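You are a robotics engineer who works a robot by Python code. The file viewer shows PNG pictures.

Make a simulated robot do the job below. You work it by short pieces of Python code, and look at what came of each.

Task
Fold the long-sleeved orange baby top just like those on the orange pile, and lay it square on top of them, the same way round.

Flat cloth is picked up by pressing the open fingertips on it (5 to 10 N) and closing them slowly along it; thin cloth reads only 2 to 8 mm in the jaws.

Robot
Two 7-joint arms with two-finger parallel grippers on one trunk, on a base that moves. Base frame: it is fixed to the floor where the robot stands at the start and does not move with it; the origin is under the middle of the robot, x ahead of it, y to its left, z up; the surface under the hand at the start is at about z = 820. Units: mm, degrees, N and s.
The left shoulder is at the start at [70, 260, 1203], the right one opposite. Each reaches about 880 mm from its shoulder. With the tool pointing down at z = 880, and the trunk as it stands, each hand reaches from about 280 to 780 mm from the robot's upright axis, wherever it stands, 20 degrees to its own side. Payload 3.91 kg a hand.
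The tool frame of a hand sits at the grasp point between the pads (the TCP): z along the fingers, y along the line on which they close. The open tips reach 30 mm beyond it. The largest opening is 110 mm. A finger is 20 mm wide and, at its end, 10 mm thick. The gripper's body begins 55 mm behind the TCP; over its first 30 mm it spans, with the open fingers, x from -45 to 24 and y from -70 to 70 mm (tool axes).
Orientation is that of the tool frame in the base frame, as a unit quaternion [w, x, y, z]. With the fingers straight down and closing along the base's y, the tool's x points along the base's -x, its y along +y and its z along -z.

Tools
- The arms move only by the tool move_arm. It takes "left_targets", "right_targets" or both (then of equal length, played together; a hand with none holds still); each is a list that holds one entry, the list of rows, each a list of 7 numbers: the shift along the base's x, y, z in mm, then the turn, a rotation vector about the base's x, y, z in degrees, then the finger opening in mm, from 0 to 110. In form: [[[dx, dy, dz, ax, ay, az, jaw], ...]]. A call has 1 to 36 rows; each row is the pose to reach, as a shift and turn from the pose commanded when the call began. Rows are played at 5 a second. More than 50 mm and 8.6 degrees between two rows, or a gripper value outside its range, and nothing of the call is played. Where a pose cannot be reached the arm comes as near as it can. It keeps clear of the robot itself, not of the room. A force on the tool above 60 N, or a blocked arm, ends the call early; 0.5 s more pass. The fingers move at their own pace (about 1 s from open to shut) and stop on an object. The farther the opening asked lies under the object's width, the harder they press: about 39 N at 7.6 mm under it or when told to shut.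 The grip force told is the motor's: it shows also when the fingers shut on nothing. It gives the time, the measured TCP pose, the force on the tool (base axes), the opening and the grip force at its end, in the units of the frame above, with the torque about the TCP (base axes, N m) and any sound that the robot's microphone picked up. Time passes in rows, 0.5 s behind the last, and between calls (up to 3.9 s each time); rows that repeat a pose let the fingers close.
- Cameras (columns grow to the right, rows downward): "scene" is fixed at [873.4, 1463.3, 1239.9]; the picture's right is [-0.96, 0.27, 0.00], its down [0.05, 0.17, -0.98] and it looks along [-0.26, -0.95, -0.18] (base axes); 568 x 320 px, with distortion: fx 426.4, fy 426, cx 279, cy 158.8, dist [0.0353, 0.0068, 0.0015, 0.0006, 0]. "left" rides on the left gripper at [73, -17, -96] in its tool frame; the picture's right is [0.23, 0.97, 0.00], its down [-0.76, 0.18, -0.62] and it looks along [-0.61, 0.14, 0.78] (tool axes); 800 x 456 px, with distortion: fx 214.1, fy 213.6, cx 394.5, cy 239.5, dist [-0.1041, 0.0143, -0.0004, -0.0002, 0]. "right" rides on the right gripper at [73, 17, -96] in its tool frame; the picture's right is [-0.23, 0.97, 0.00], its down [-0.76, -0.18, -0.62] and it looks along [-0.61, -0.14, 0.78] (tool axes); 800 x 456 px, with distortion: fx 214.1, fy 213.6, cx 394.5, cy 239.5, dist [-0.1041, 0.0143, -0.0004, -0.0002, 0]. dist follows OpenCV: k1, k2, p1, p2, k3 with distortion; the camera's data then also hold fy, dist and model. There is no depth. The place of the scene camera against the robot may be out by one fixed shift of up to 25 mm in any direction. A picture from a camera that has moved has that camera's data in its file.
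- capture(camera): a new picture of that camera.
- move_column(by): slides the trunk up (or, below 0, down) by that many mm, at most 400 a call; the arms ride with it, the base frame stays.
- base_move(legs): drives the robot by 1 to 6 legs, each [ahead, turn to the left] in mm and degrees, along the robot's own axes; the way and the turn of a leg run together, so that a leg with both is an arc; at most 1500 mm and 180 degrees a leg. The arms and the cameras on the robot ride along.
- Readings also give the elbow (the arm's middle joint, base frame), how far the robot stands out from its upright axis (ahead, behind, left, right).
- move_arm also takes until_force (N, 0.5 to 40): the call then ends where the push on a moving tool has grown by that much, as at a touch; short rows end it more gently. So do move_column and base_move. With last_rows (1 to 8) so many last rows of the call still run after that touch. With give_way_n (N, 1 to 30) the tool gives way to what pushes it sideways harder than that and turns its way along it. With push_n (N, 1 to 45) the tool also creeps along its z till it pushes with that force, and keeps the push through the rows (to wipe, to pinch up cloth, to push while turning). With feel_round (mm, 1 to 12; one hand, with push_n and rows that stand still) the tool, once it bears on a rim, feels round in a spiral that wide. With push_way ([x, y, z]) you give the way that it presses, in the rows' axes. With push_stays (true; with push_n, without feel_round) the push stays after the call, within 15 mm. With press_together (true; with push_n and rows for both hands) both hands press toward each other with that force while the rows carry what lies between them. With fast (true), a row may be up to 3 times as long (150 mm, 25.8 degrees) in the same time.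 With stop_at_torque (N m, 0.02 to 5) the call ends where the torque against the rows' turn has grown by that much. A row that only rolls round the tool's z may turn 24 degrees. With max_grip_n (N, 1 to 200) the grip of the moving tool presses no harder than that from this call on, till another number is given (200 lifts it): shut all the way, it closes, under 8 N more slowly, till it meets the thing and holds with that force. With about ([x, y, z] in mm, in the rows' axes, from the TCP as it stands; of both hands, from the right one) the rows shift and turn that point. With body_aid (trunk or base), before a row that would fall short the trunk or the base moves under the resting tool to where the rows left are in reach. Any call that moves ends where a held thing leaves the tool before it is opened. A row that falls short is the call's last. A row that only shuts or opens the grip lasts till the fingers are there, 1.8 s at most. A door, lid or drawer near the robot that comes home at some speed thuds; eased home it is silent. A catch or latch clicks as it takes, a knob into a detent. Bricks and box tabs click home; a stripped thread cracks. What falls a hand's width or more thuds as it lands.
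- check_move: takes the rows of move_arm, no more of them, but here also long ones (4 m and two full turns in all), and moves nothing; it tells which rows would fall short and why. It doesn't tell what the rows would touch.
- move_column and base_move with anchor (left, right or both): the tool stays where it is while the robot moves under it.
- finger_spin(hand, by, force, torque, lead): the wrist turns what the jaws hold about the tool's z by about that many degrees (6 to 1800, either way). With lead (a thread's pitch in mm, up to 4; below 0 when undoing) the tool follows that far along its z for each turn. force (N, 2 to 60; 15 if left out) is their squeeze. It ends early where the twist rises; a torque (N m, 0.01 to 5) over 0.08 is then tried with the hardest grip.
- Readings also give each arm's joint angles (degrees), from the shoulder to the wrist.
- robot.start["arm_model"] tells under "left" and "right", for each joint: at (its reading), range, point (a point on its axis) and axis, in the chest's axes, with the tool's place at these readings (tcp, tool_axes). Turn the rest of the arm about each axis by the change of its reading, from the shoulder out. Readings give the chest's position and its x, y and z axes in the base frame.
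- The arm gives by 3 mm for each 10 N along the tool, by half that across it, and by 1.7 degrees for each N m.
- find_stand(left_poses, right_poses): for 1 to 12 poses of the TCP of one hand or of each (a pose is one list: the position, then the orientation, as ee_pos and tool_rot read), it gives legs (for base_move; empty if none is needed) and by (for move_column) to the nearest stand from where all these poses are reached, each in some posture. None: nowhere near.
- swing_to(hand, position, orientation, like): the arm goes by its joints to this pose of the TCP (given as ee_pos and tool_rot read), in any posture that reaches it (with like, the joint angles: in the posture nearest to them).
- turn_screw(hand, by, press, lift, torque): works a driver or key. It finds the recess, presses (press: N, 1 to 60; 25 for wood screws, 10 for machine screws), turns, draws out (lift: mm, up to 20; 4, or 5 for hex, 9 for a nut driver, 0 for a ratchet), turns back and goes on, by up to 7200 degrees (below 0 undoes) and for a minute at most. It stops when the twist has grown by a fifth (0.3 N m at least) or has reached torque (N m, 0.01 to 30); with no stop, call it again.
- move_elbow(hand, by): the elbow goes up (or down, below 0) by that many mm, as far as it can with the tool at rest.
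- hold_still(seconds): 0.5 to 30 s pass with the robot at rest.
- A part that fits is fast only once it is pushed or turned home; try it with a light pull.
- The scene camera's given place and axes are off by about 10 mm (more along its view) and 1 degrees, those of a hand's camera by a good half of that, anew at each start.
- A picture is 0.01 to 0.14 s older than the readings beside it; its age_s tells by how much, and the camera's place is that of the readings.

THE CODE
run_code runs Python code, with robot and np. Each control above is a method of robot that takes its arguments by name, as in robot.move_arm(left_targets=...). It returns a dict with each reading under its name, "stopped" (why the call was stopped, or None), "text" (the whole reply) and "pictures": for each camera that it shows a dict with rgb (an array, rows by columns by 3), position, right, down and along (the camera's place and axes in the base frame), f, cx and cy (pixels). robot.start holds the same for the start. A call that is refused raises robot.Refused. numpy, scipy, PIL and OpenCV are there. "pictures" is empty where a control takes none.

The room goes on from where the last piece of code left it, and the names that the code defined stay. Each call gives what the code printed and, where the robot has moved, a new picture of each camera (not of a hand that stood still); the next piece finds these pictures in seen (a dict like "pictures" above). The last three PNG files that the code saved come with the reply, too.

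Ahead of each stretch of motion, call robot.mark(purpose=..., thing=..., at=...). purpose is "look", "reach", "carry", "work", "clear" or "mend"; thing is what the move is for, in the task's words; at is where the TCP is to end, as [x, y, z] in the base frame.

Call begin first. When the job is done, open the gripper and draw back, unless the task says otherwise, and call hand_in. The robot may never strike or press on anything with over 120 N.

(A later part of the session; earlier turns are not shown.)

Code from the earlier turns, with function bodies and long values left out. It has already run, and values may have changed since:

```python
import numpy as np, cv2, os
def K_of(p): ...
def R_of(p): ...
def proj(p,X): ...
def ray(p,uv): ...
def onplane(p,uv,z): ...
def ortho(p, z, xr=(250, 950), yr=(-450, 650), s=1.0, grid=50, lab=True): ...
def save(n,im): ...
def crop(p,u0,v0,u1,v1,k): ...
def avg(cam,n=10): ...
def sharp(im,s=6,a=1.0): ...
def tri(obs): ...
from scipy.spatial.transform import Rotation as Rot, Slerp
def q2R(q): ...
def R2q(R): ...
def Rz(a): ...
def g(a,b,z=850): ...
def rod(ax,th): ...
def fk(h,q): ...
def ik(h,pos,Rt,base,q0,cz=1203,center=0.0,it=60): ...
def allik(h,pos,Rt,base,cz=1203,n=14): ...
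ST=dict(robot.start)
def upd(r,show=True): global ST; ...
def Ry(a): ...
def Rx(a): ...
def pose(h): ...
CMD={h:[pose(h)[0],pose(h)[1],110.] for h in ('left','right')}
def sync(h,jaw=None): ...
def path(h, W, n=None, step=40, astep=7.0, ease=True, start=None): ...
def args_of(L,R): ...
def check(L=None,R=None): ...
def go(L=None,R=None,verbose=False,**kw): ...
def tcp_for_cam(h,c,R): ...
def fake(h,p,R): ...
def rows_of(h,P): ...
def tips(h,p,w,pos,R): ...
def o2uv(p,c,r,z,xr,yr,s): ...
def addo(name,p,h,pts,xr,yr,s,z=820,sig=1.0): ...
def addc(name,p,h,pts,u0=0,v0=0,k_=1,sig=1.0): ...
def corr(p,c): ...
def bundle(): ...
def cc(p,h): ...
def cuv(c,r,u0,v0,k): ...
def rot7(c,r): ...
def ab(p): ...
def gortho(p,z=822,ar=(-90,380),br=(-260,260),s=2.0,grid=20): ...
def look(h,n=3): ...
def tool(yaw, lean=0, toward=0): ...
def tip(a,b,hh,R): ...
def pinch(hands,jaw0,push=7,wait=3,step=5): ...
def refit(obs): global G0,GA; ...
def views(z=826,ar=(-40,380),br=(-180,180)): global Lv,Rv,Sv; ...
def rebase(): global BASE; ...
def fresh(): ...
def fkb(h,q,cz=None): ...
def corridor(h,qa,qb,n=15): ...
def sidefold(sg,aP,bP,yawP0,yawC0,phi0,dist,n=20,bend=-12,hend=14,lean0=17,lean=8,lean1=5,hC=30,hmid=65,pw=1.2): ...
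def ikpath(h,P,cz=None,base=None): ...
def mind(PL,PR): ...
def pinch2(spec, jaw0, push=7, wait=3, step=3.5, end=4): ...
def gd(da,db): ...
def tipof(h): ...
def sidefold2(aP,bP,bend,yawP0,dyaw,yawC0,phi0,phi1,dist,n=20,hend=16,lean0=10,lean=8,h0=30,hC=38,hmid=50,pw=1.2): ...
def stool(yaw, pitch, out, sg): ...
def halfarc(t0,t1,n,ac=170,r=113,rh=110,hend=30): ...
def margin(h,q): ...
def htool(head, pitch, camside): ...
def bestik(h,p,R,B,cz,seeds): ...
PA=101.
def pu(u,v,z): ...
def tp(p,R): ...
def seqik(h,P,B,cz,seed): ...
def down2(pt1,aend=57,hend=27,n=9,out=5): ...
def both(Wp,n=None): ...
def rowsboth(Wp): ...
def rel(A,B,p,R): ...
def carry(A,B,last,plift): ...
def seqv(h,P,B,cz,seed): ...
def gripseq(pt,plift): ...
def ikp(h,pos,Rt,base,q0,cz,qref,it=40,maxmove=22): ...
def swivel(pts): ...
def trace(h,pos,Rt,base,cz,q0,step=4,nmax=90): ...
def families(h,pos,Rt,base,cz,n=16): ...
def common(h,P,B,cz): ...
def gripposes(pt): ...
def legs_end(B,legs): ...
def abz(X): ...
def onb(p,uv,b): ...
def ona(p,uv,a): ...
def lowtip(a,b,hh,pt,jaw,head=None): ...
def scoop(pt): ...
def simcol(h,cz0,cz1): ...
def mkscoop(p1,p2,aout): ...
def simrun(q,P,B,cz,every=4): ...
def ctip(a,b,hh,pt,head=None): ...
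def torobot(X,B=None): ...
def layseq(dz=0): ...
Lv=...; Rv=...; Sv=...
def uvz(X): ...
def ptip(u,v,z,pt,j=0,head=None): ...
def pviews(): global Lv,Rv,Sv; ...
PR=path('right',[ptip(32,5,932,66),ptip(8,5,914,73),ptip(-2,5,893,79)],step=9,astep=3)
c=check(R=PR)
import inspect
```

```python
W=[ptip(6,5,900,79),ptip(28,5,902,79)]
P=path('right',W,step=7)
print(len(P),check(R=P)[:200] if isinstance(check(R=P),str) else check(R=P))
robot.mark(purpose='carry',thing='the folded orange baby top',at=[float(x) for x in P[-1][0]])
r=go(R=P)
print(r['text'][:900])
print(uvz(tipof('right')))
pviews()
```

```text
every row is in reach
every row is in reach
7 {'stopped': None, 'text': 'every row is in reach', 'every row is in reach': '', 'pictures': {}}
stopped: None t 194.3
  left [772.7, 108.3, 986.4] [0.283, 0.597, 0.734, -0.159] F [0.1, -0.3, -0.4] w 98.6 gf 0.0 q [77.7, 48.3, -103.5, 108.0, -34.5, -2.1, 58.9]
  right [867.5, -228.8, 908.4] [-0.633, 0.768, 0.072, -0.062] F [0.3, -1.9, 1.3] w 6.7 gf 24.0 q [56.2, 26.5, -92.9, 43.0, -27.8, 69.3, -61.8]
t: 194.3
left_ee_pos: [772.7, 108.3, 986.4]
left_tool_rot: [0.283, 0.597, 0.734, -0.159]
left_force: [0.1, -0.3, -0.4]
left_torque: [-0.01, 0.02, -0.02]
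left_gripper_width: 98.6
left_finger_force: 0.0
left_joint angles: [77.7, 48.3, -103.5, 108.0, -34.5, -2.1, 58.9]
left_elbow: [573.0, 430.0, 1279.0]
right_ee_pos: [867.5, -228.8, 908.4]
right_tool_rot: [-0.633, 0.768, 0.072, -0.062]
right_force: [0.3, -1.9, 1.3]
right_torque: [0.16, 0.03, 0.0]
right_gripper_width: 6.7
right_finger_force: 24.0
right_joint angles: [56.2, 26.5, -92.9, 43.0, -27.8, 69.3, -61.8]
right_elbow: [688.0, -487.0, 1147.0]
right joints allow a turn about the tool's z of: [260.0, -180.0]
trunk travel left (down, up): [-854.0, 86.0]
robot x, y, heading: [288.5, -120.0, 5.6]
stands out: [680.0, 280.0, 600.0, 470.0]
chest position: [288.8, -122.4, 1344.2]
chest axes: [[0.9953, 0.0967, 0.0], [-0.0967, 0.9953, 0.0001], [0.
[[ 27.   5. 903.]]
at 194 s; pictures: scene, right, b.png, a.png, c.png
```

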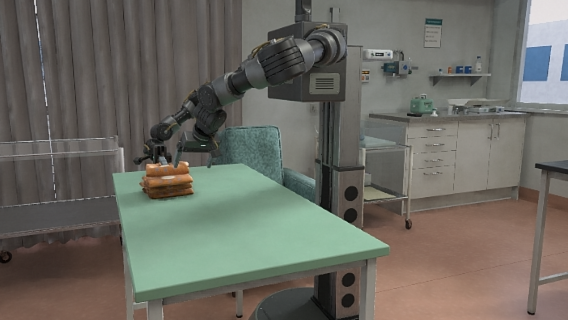

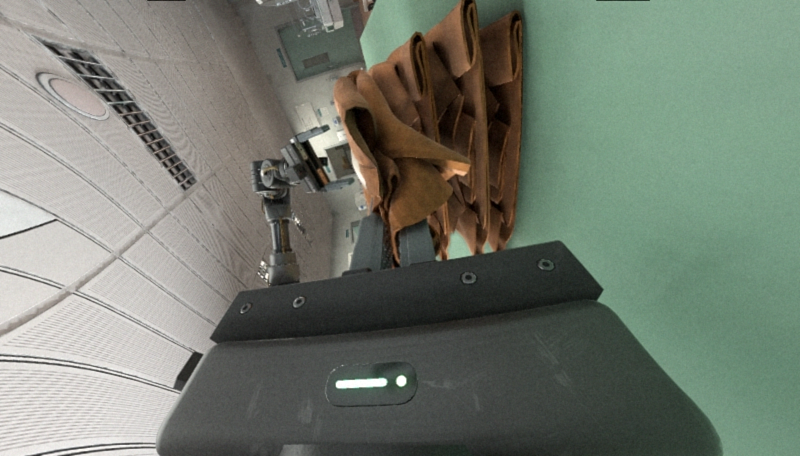

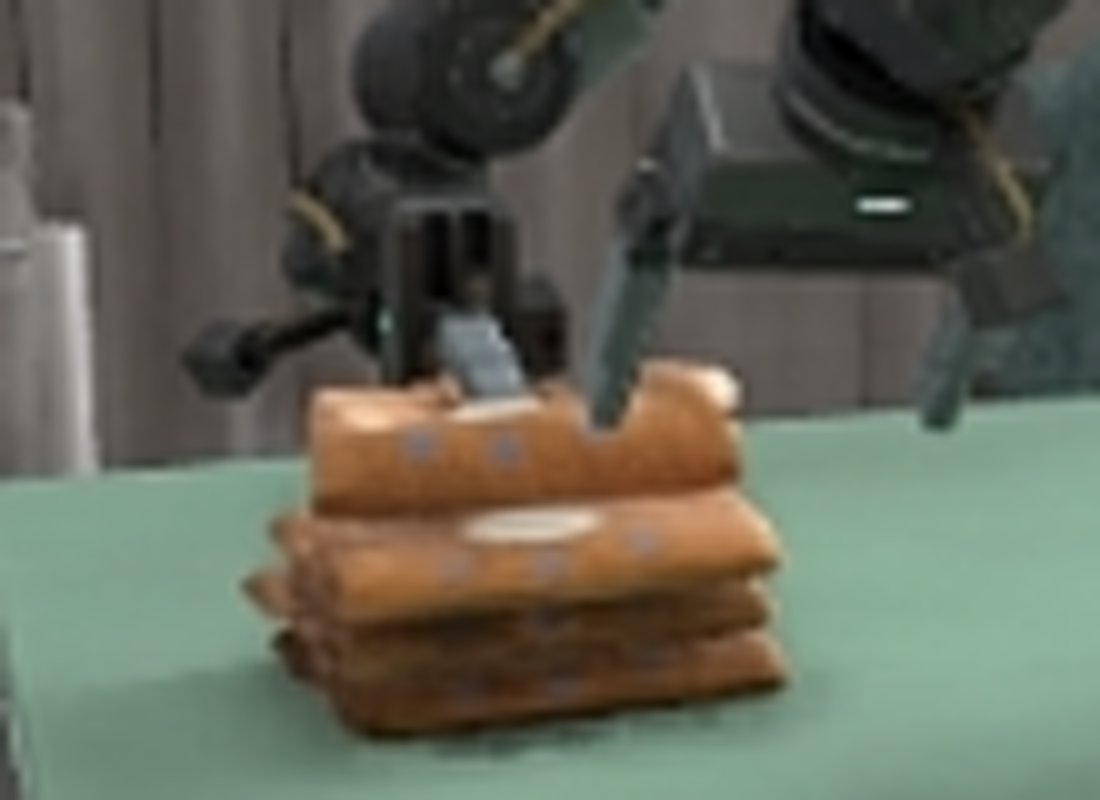

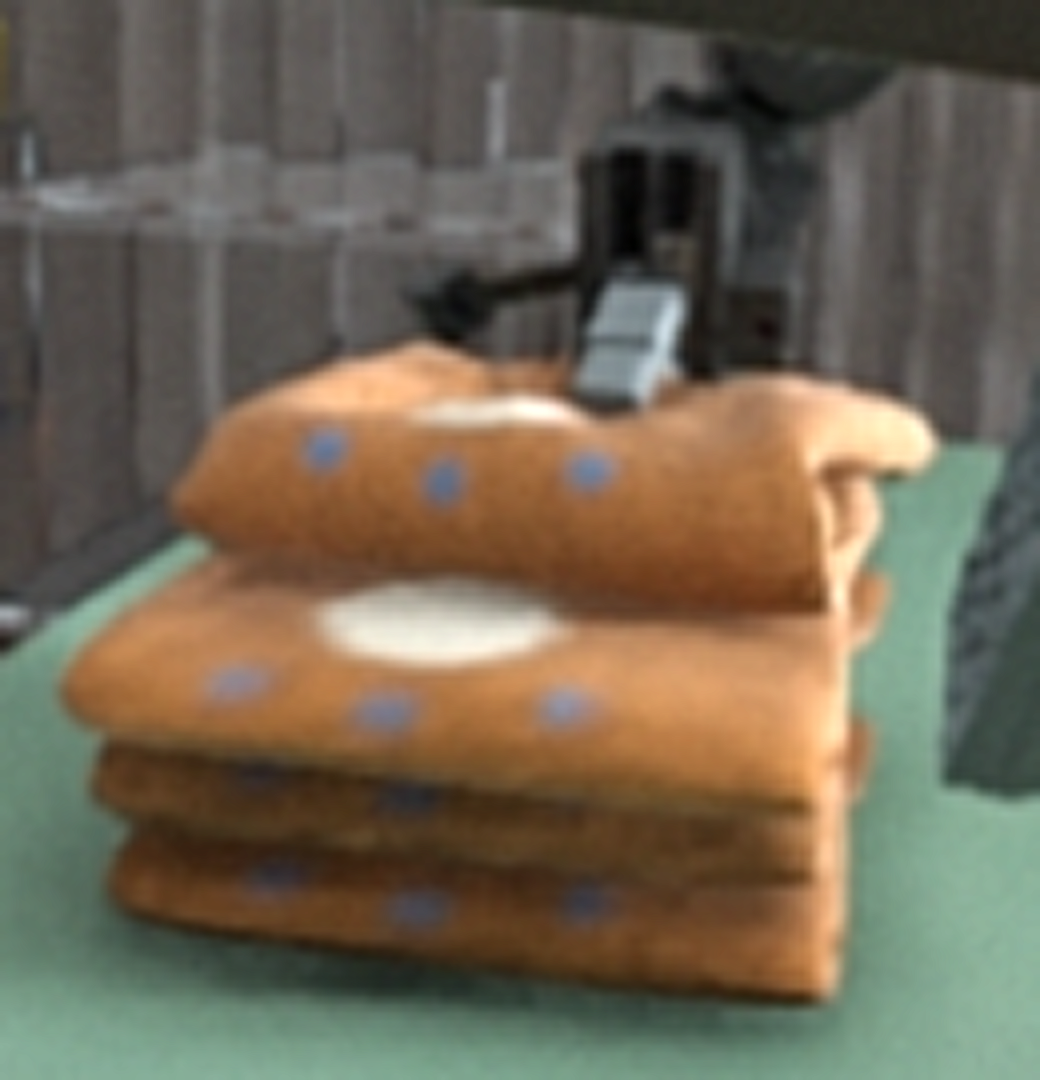

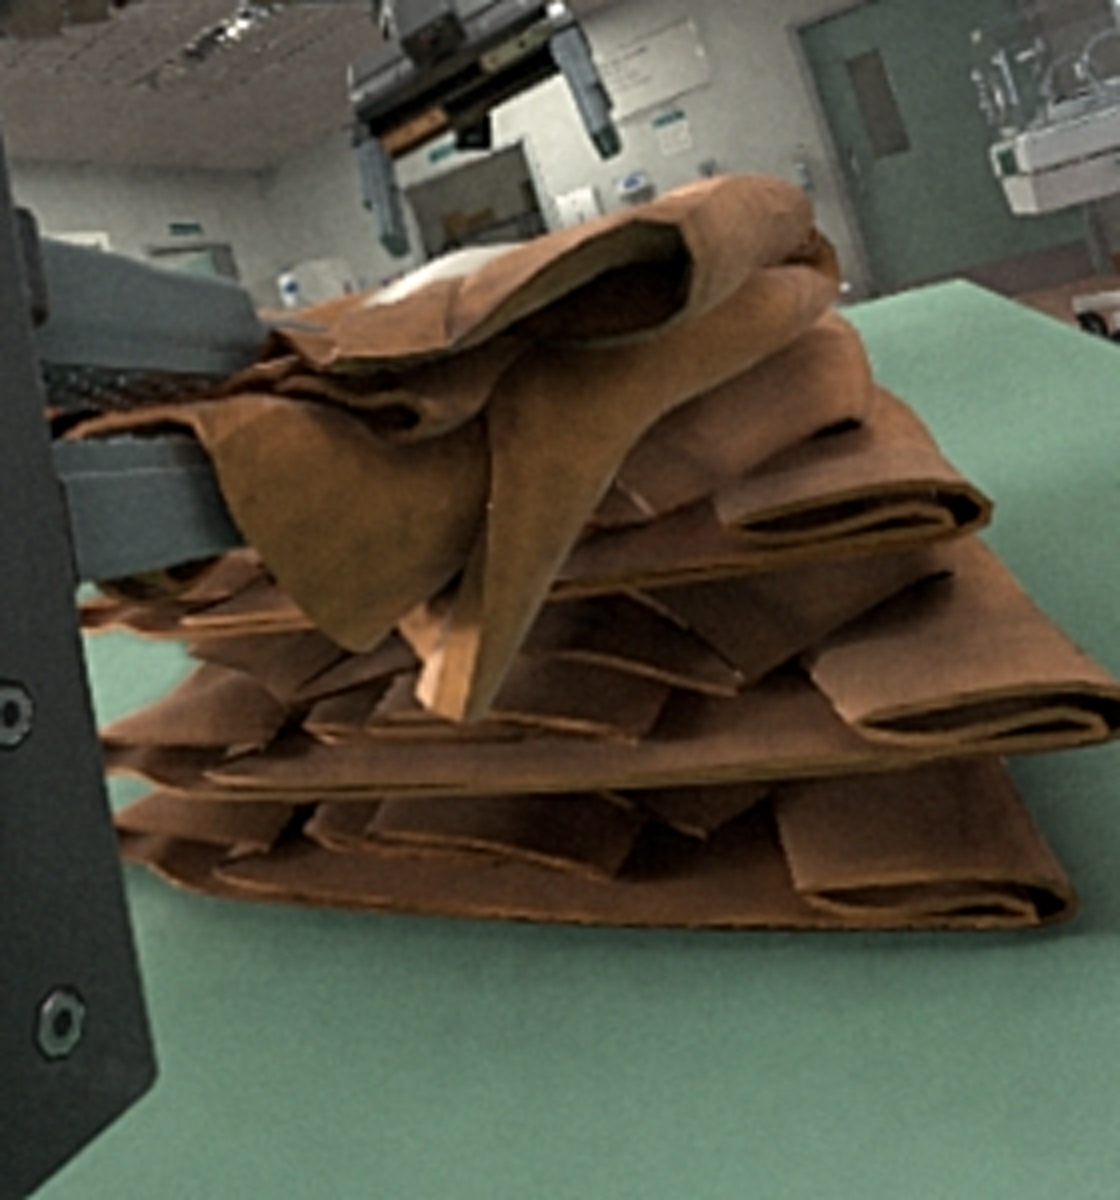

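```python
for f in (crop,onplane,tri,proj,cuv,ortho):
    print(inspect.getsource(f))
def Lpx(x,y): return (455-x/8-0.5+0.0,295-y/8-0.5)
bef={'top':[(305,648),(447,672),(617,663)],'mid':[(290,747),(433,772)],'bot':[(297,855),(438,887),(600,880)]}
aft={'top':[(238,683),(385,712),(563,707)],'mid':[(258,775),(408,800)],'bot':[(275,877),(418,908),(586,902)]}
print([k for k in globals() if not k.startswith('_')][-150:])
```

```text
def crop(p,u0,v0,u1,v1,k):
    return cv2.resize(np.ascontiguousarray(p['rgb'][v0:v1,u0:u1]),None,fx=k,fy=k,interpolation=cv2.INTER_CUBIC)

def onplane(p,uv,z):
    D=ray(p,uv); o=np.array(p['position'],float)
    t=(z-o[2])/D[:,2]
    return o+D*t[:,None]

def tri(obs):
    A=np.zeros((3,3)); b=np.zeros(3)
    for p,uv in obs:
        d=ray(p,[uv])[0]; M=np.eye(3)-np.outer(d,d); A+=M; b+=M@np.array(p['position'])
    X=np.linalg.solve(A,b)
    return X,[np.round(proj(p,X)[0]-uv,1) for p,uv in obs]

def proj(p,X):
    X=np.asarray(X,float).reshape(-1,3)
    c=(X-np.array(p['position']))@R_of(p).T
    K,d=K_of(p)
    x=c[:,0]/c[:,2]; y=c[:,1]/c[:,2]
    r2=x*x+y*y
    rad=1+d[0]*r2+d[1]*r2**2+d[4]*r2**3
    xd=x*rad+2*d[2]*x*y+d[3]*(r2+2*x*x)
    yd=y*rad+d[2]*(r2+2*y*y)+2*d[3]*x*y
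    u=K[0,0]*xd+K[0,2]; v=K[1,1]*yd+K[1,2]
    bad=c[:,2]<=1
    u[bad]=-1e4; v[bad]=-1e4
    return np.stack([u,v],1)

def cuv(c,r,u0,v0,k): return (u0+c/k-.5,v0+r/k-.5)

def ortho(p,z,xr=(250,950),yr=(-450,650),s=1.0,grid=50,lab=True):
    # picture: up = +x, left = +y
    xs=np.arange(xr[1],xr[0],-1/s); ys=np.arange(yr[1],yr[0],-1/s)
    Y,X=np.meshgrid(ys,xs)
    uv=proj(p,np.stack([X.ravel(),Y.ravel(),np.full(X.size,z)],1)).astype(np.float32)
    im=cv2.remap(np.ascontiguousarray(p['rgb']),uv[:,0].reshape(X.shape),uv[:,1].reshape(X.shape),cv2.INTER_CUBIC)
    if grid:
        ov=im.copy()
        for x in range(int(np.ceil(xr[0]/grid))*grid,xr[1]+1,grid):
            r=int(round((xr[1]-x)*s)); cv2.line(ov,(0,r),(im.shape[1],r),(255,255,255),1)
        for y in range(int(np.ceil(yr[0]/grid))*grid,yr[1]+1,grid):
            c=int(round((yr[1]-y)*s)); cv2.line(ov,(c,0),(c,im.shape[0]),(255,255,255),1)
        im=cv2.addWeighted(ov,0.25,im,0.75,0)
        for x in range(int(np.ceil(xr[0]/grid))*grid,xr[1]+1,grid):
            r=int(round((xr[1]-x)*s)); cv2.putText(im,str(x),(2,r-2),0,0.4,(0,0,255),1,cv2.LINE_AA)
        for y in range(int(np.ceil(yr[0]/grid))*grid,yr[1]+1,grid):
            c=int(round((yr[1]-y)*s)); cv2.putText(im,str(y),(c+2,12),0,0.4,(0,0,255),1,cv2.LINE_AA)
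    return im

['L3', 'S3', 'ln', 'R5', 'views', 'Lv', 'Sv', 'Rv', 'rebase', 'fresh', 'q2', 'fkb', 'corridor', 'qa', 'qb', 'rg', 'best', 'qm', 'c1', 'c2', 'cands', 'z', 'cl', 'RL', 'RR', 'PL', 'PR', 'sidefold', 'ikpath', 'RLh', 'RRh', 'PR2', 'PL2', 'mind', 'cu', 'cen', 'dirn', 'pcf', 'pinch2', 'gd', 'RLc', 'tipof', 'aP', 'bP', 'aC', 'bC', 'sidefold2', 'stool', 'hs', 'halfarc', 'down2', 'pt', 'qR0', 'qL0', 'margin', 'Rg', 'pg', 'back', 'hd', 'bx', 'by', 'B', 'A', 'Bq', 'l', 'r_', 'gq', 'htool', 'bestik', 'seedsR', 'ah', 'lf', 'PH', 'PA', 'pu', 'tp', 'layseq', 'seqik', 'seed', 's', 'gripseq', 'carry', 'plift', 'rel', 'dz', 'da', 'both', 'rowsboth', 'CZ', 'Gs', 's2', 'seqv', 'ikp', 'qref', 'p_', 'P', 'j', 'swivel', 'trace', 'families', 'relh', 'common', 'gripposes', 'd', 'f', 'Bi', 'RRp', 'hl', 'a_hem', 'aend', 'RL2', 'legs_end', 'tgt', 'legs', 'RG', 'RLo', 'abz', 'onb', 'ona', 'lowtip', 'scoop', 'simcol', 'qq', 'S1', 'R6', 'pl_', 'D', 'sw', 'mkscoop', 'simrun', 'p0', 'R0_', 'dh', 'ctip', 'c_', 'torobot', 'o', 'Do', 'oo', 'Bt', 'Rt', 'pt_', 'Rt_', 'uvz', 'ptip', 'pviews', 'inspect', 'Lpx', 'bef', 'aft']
at 194 s; pictures: none, as the robot has not moved
```

```python
print(Lv['position'],Rv['position'])
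for k,z in (('top',877),('mid',855),('bot',833)):
    A_=onplane(Lv,[Lpx(*p) for p in bef[k]],z); B_=onplane(Lv,[Lpx(*p) for p in aft[k]],z)
    print(k,uvz(A_).tolist(),uvz(B_).tolist())
# patch
for z in (885,889):
    print(uvz(onplane(Lv,[Lpx(490,587),Lpx(440,622)],z)).tolist())
print(np.round(robot.hold_still(seconds=0.5)['right_force'],2)) if False else None
print(ST['right_force'],ST['right_torque'])
save('a.png',sharp(crop(Rv,330,0,560,290,5),5,0.6).transpose(1,0,2)[:,::-1].copy())
```

```text
[ 715.1135559   222.72129914 1013.45756468] [ 954.01225916 -314.26181057  911.5765839 ]
top [[134.0, -43.0, 877.0], [138.0, -10.0, 877.0], [122.0, 25.0, 877.0]] [[157.0, -49.0, 877.0], [163.0, -16.0, 877.0], [150.0, 18.0, 877.0]]
mid [[138.0, -45.0, 855.0], [141.0, -11.0, 855.0]] [[154.0, -46.0, 855.0], [156.0, -13.0, 855.0]]
bot [[146.0, -40.0, 833.0], [151.0, -7.0, 833.0], [138.0, 26.0, 833.0]] [[157.0, -42.0, 833.0], [161.0, -9.0, 833.0], [149.0, 24.0, 833.0]]
[[104.0, -8.0, 885.0], [130.0, -13.0, 885.0]]
[[115.0, -6.0, 889.0], [140.0, -11.0, 889.0]]
[0.3, -1.9, 1.3] [0.16, 0.03, 0.0]
at 194 s; pictures: a.png
```

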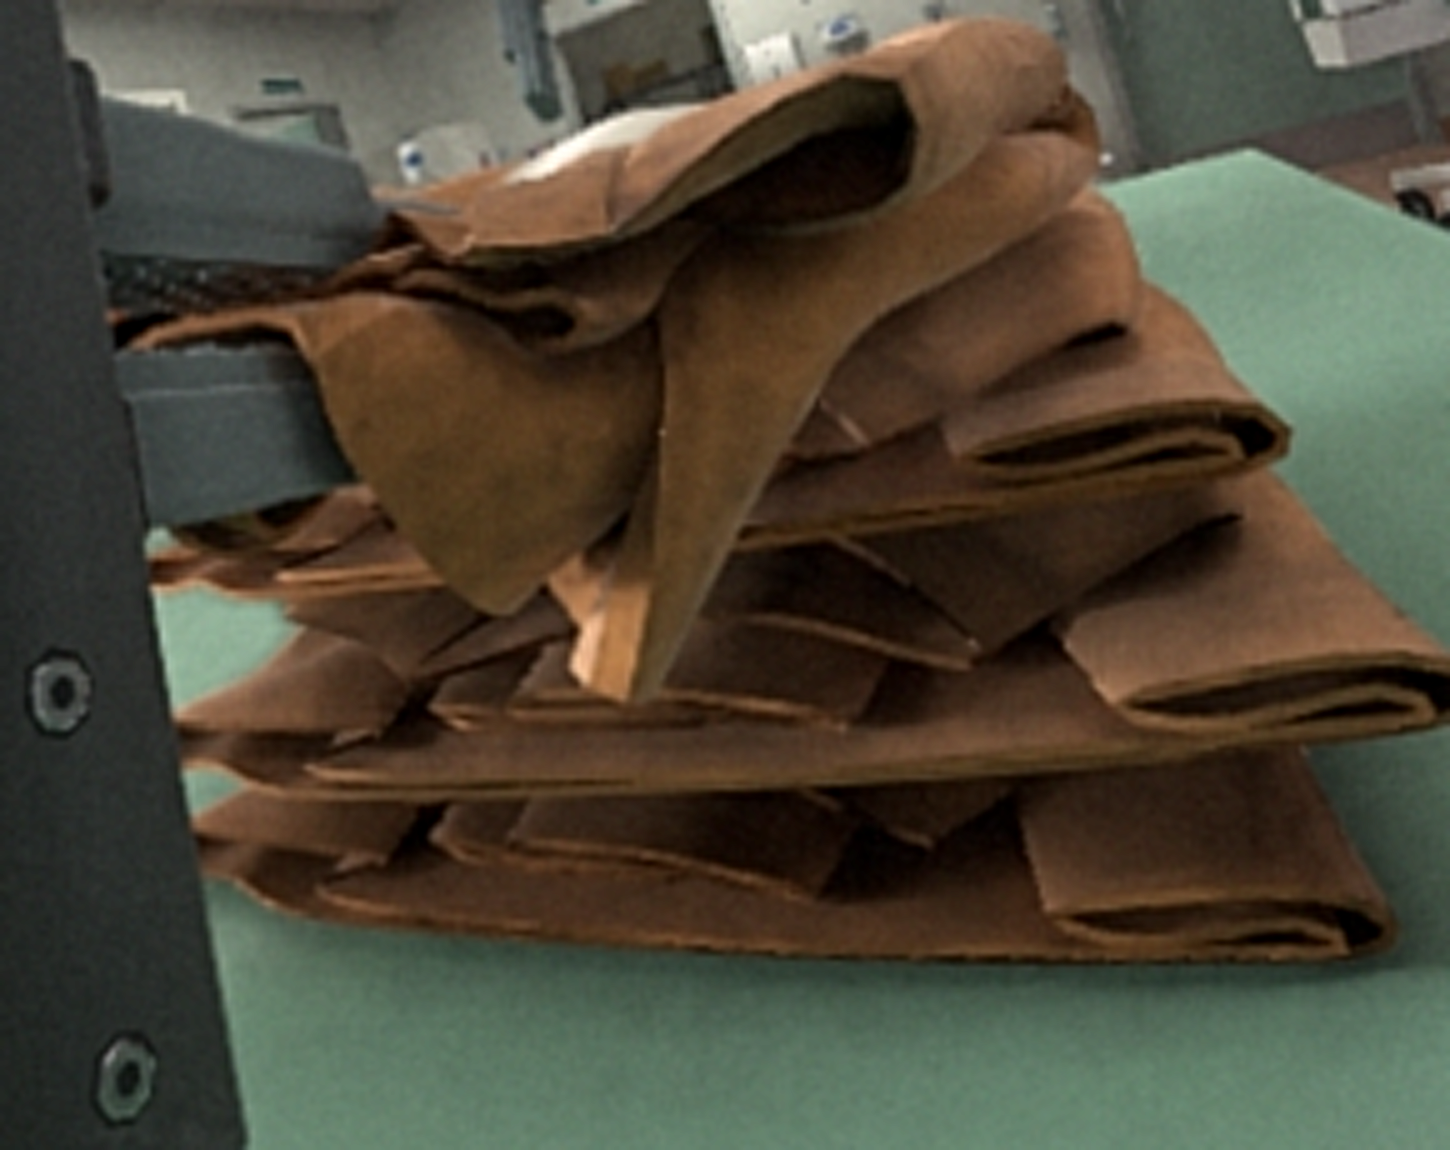

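```python
Lprev,Rprev,Sprev=Lv,Rv,Sv
P=path('right',[ptip(6,8,901,79)],step=6)
robot.mark(purpose='mend',thing='the orange pile',at=[float(x) for x in P[-1][0]])
r=go(R=P)
print(ST['right_force'],ST['right_torque'],uvz(tipof('right')))
pviews()
```

```text
stopped: None t 195.8
  left [772.8, 108.5, 986.3] [0.283, 0.597, 0.734, -0.159] F [0.4, -0.3, -0.3] w 98.6 gf 0.1 q [77.7, 48.3, -103.5, 108.0, -34.5, -2.1, 58.9]
  right [868.6, -249.9, 906.5] [-0.632, 0.769, 0.072, -0.061] F [0.2, 0.4, -1.3] w 7.0 gf 24.3 q [56.5, 27.5, -94.6, 41.3, -27.2, 72.2, -62.1]
[0.2, 0.4, -1.3] [0.1, 0.01, 0.03] [[  6.   8. 901.]]
at 196 s; pictures: scene, right, b.png, a.png, c.png
```

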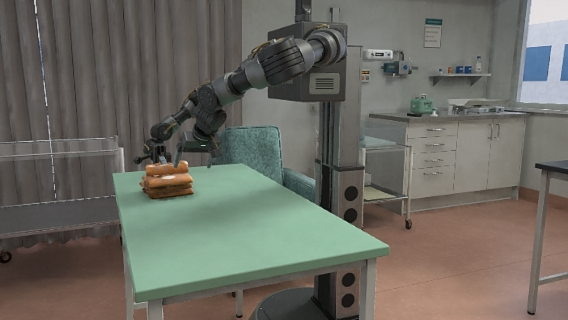

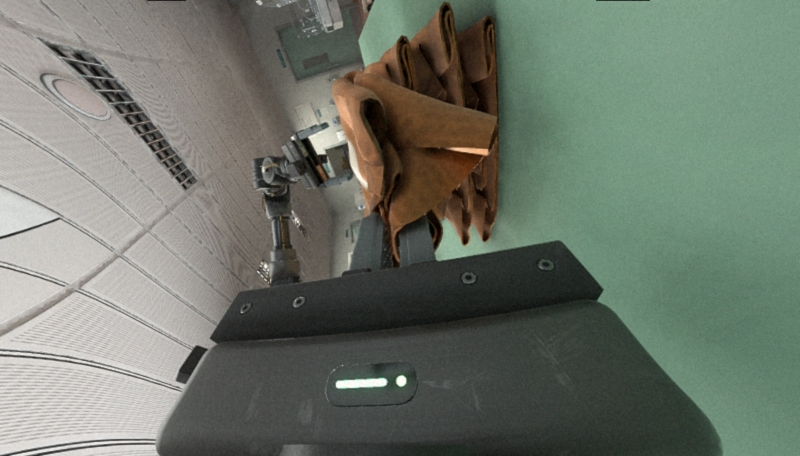

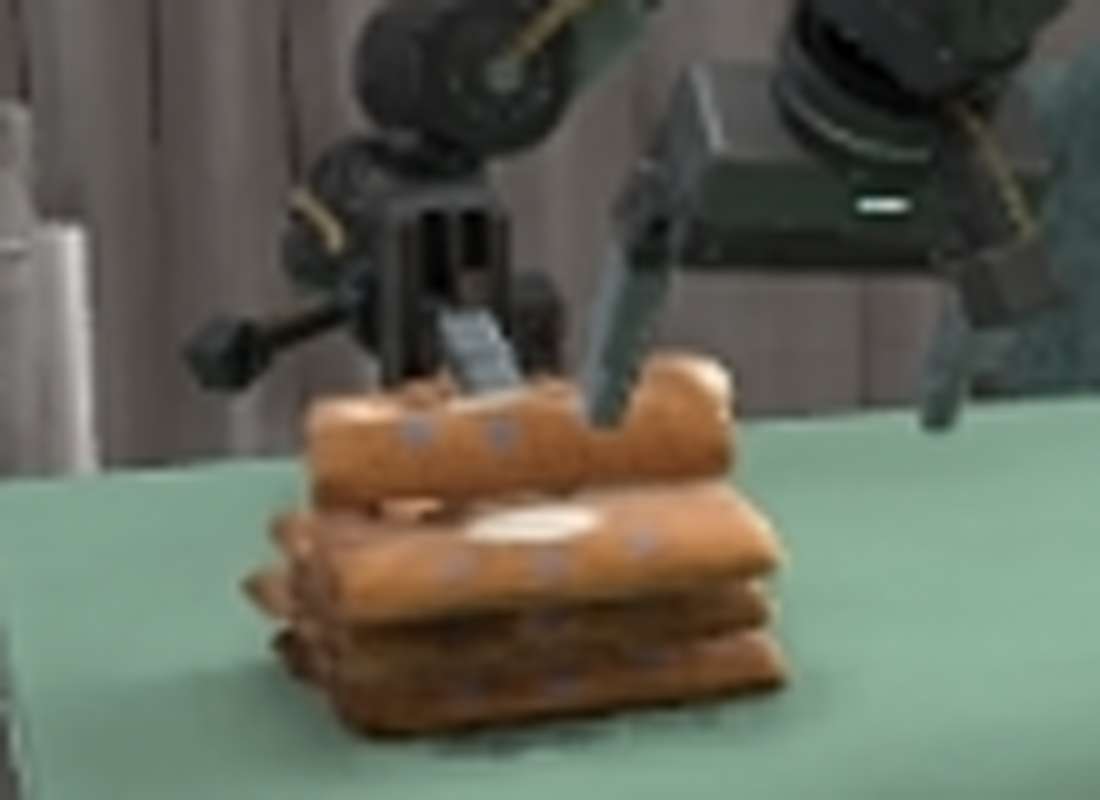

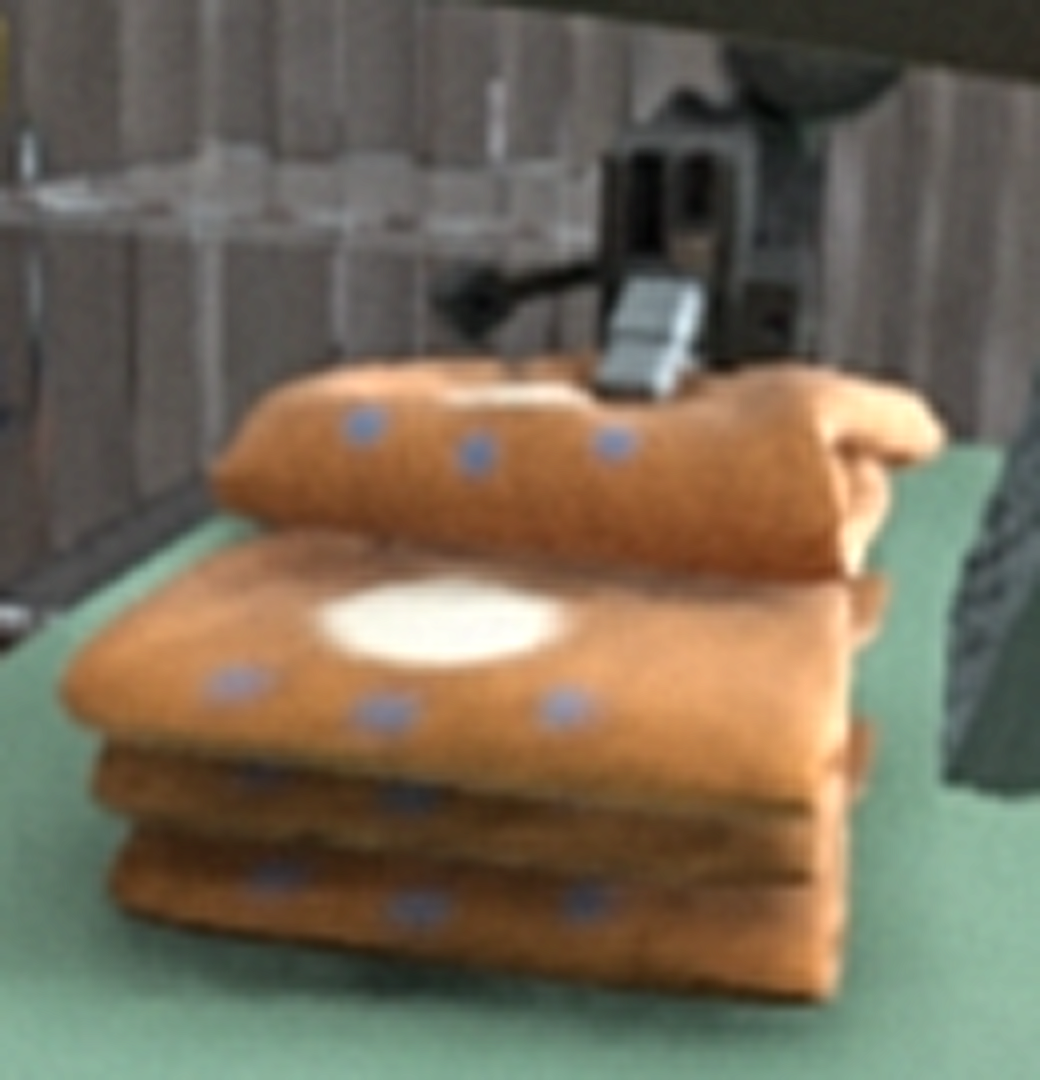

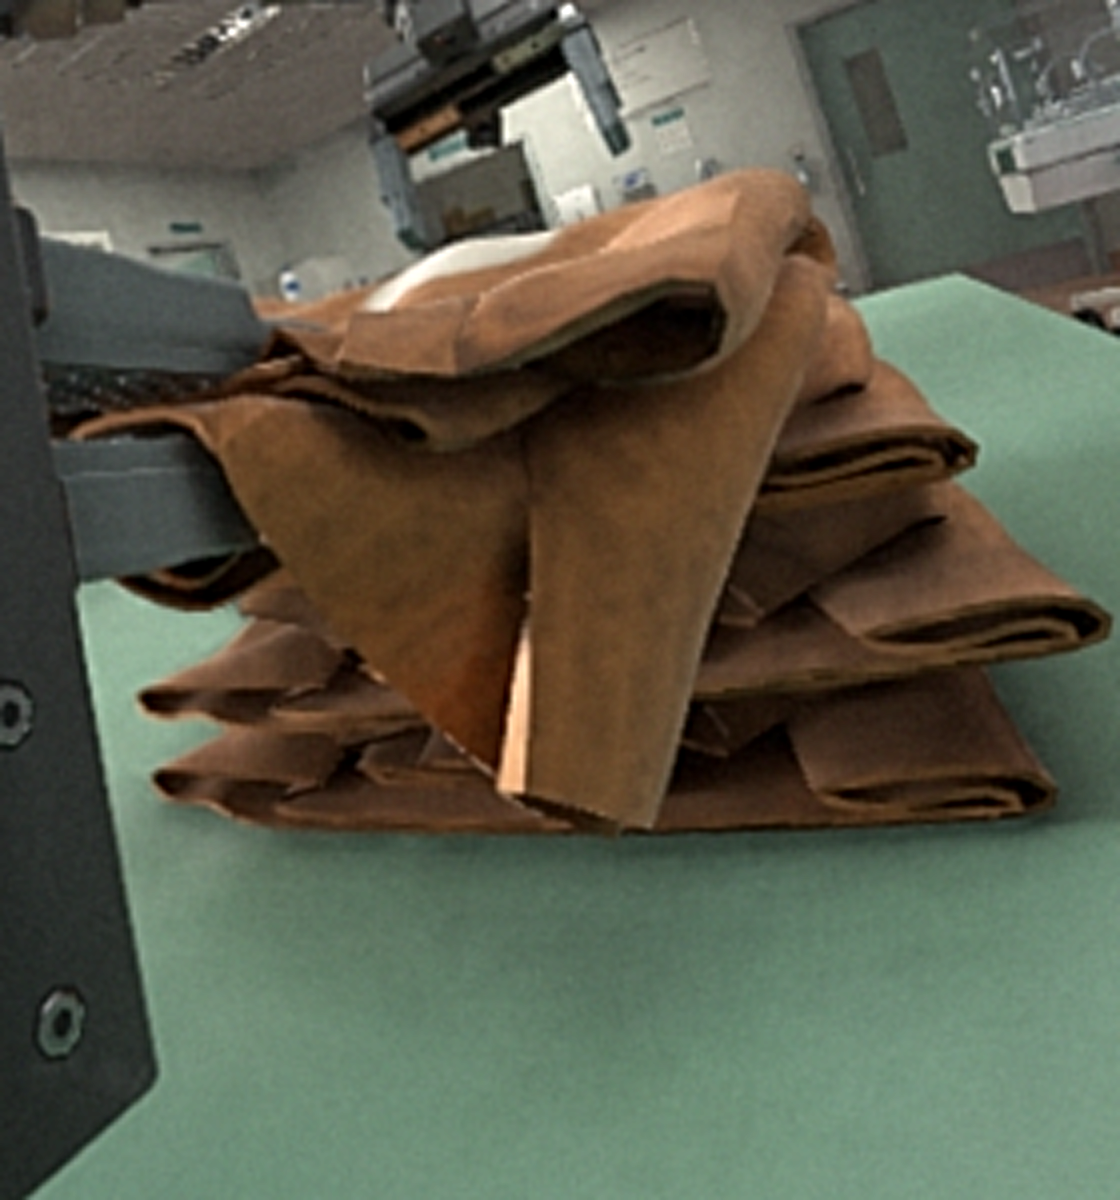

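```python
RLp=tool(PA-180,0,0)
print(np.round(RLp.as_matrix(),2))
WL=[(pu(250,8,935),tool(PA-180,0,0),100),(pu(208,0,866),RLp,100)]
# blend the lean out on the way
Rm=Slerp([0,1],Rot.concatenate([CMD['left'][1],RLp]))(0.7)
WL[0]=(pu(245,6,925),Rm,100)
PLl=path('left',WL,step=28,astep=6)
PRr=path('right',[ptip(6,5,913,80)],n=len(PLl))
print(len(PLl)); check(L=PLl,R=PRr)
PL2=path('left',[(pu(166,0,866),RLp,100)],step=7,start=PLl[-1])
check(L=PLl+PL2)
print([uvz(p[0]+p[1].apply([0,0,30]))[0].tolist() for p in PLl])
```

```text
[[-0.19  0.98  0.  ]
 [ 0.98  0.19  0.  ]
 [ 0.    0.   -1.  ]]
10
every row is in reach
every row is in reach
[[323.0, 28.0, 960.0], [307.0, 23.0, 953.0], [288.0, 18.0, 941.0], [270.0, 12.0, 928.0], [254.0, 8.0, 913.0], [241.0, 5.0, 897.0], [228.0, 3.0, 880.0], [217.0, 1.0, 859.0], [210.0, 0.0, 842.0], [208.0, 0.0, 836.0]]
at 196 s; pictures: scene
```

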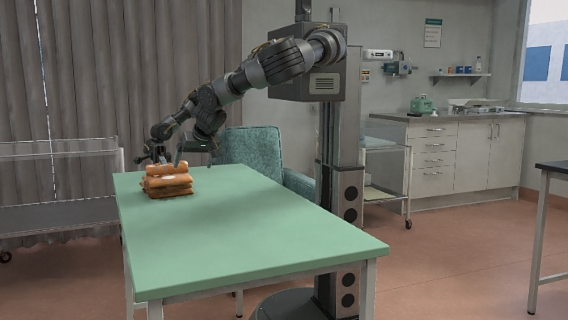

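```python
robot.mark(purpose='mend',thing='the orange pile',at=[float(x) for x in PLl[-1][0]])
r=go(L=PLl,R=PRr)
print(ST['left_force'],ST['right_force'],uvz(tipof('left')),uvz(tipof('right')))
Lv=look('left'); Sv=look('scene',4); Rv=look('right')
save('a.png',cv2.rotate(sharp(crop(Lv,240,20,560,330,4),4,0.5),cv2.ROTATE_180) if False else sharp(crop(Lv,240,20,560,330,4),4,0.5))
save('b.png',crop(Sv,115,125,225,205,10))
save('c.png',cv2.rotate(sharp(crop(Rv,290,0,590,280,4),5,0.6),cv2.ROTATE_90_CLOCKWISE))
```

```text
stopped: None t 198.7
  left [831.9, -21.1, 866.2] [0.0, 0.635, 0.772, -0.001] F [0.2, -0.1, -0.3] w 98.6 gf 0.0 q [76.7, -2.0, -115.8, 59.8, -61.6, 0.8, 70.5]
  right [871.4, -249.9, 918.1] [-0.638, 0.764, 0.071, -0.062] F [-0.3, 0.1, -1.8] w 6.7 gf 24.4 q [57.1, 28.5, -93.5, 43.2, -27.8, 71.9, -61.6]
[0.2, -0.1, -0.3] [-0.3, 0.1, -1.8] [[208.   1. 836.]] [[  5.   5. 913.]]
at 199 s; pictures: scene, right, left, a.png, b.png, c.png
```

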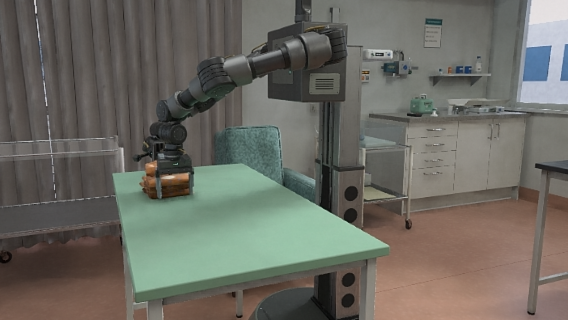

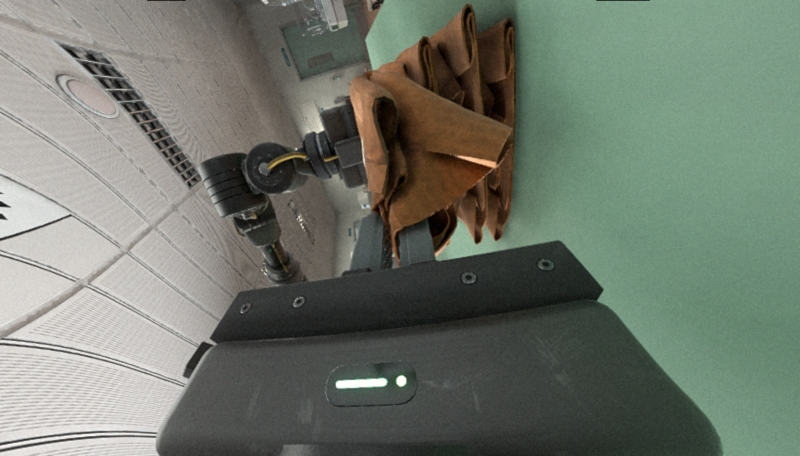

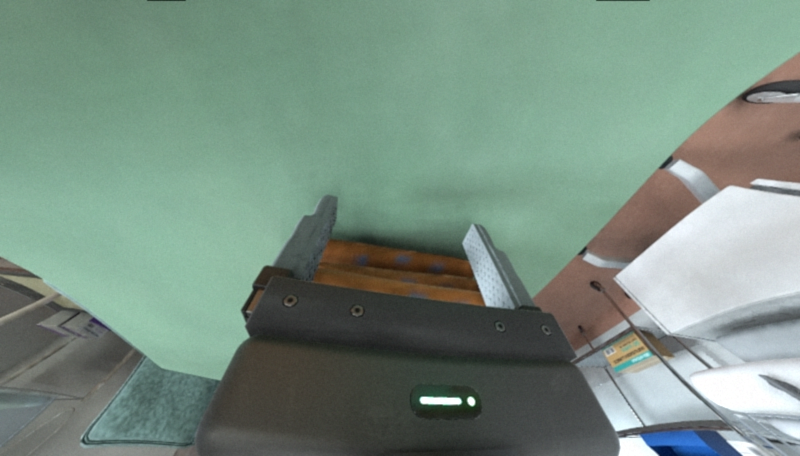

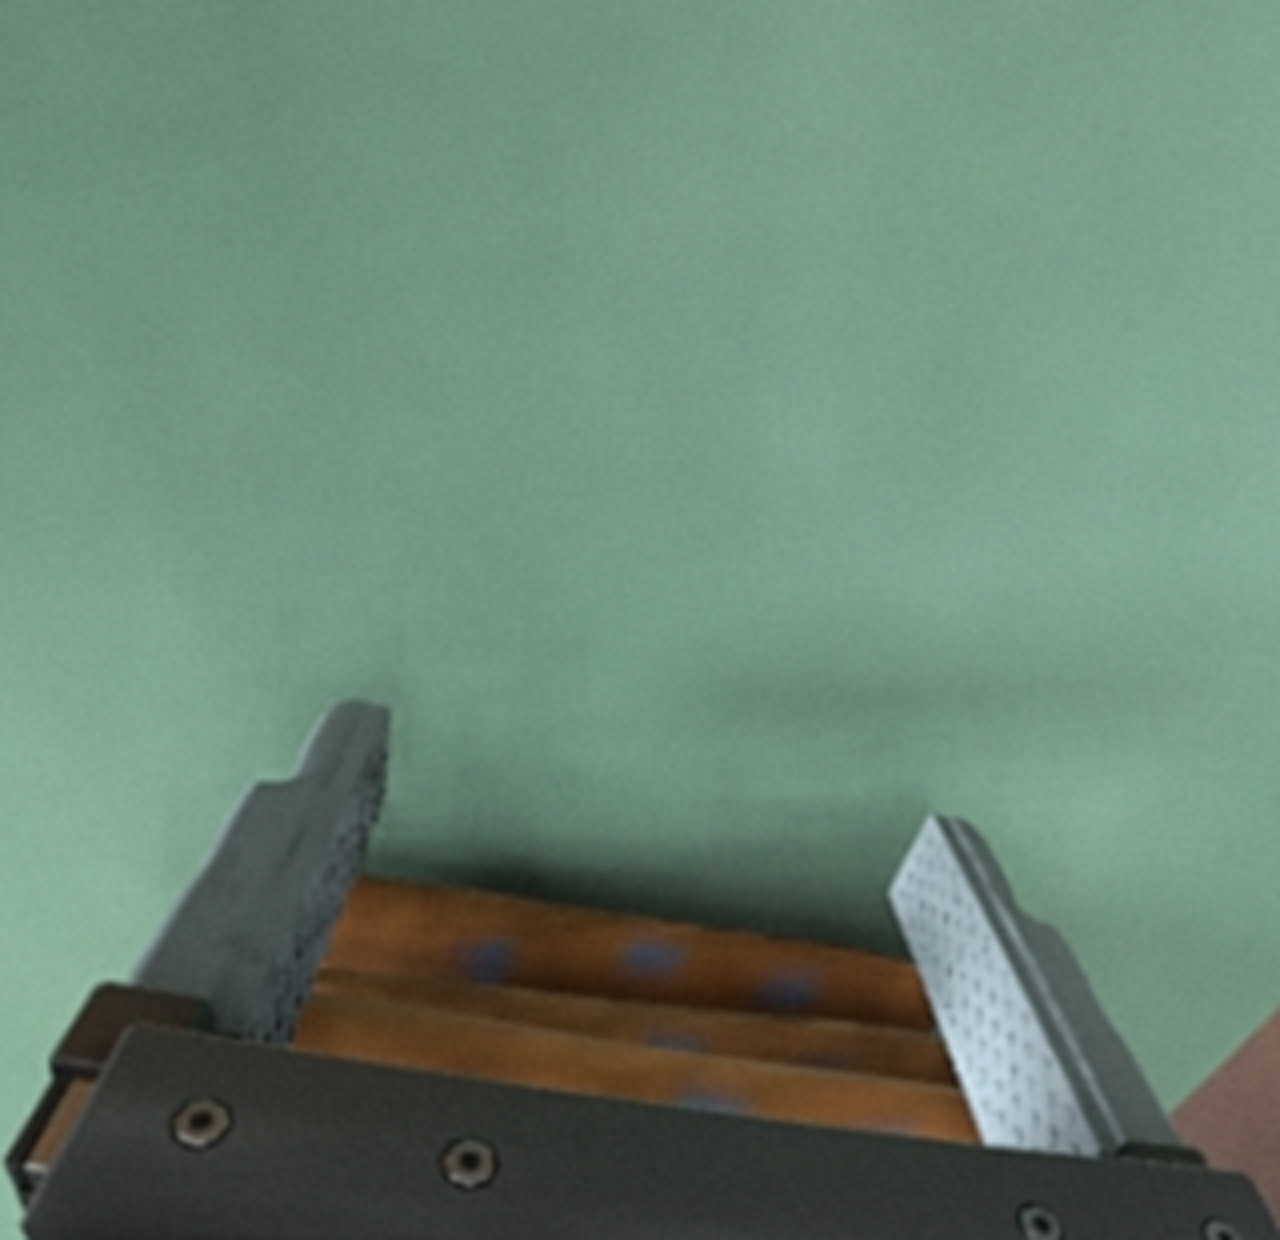

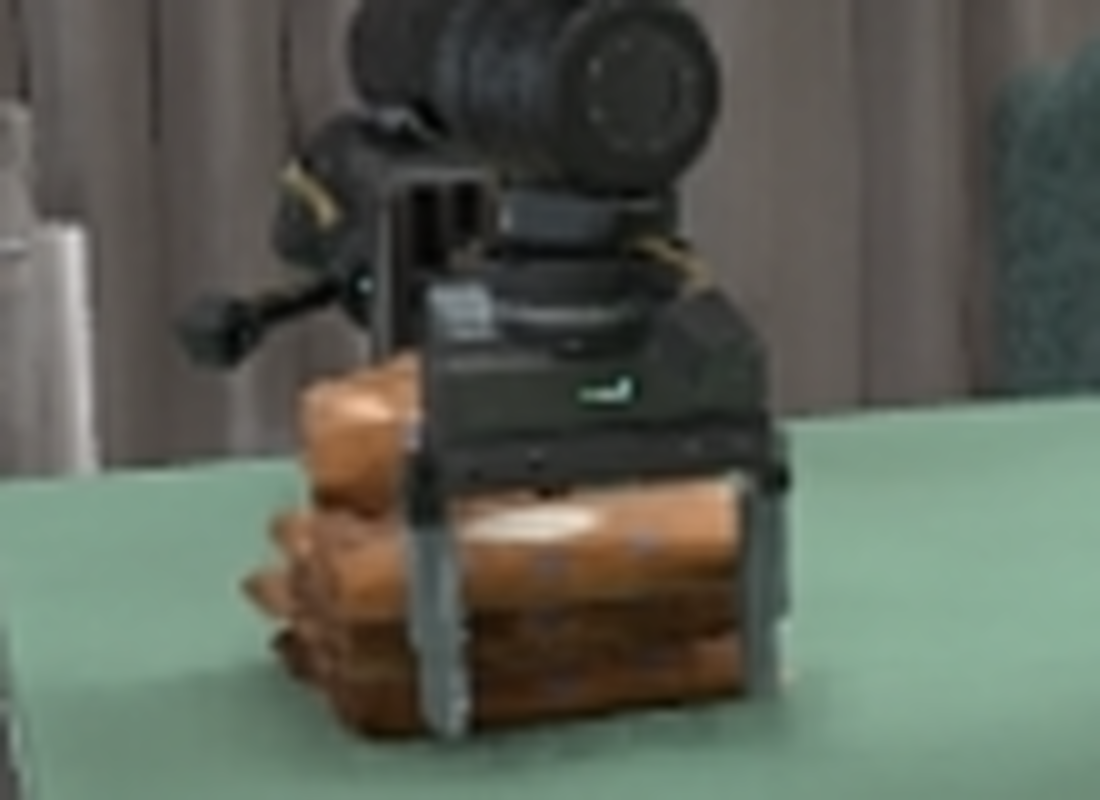

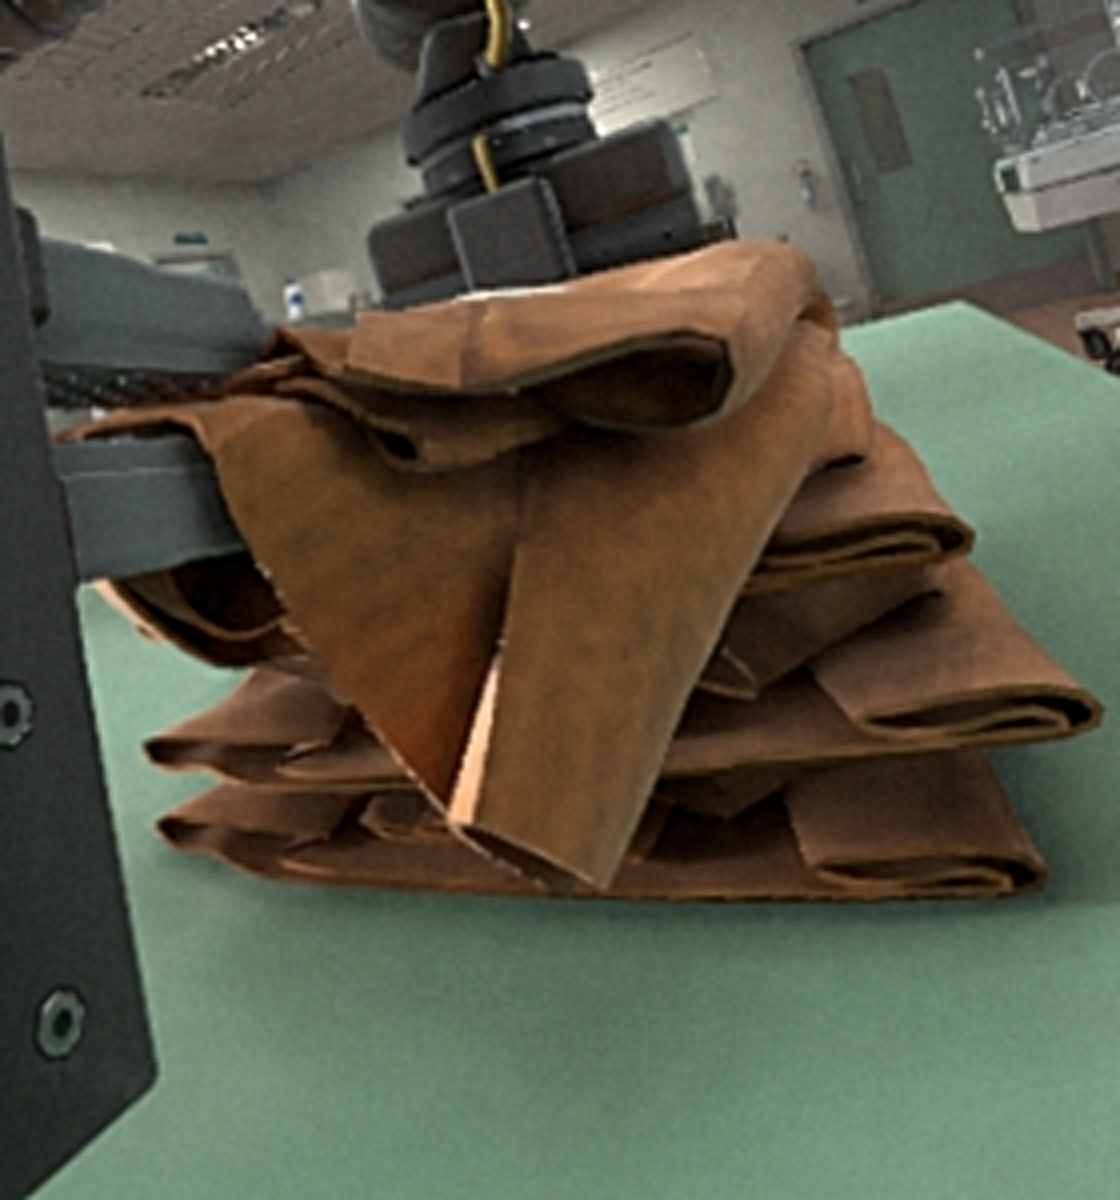

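```python
d_new=[cuv(490,962,240,20,4),cuv(652,957,240,20,4),cuv(787,992,240,20,4)]
for a,b in zip(d_new,[(586,902),(418,908),(275,877)]):
    X,e=tri([(Lv,a),(Lprev,Lpx(*b))]); print(uvz(X),e)
PL2=path('left',[(pu(168,0,866),RLp,100)],step=6)
robot.mark(purpose='mend',thing='the orange pile',at=[float(x) for x in PL2[-1][0]])
r=go(L=PL2)
print(ST['left_force'],ST['right_force'],uvz(tipof('left')),uvz(tipof('right')))
Lv=look('left'); Sv=look('scene',4); Rv=look('right')
save('a.png',sharp(crop(Lv,240,100,560,330,4),4,0.5))
save('b.png',crop(Sv,115,125,225,205,10))
save('c.png',cv2.rotate(sharp(crop(Rv,290,0,590,280,4),5,0.6),cv2.ROTATE_90_CLOCKWISE))
```

```text
[[169.  26. 844.]] [array([-0.9,  0.2]), array([ 0.5, -0.1])]
[[175.  -6. 841.]] [array([-0.2,  0. ]), array([0.1, 0. ])]
[[172. -36. 842.]] [array([0.5, 0.2]), array([-0.2, -0.1])]
stopped: None t 201.5
  left [839.9, -59.7, 866.6] [0.0, 0.635, 0.773, 0.0] F [-0.2, 1.8, 0.3] w 98.6 gf 0.0 q [75.7, -8.9, -116.2, 50.5, -62.6, 3.6, 69.1]
  right [871.4, -250.3, 918.4] [-0.638, 0.764, 0.071, -0.062] F [0.3, -0.9, -1.0] w 6.7 gf 23.9 q [57.1, 28.6, -93.5, 43.2, -27.8, 71.9, -61.6]
[-0.2, 1.8, 0.3] [0.3, -0.9, -1.0] [[168.  -0. 837.]] [[  5.   5. 913.]]
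at 202 s; pictures: scene, left, a.png, b.png, c.png
```

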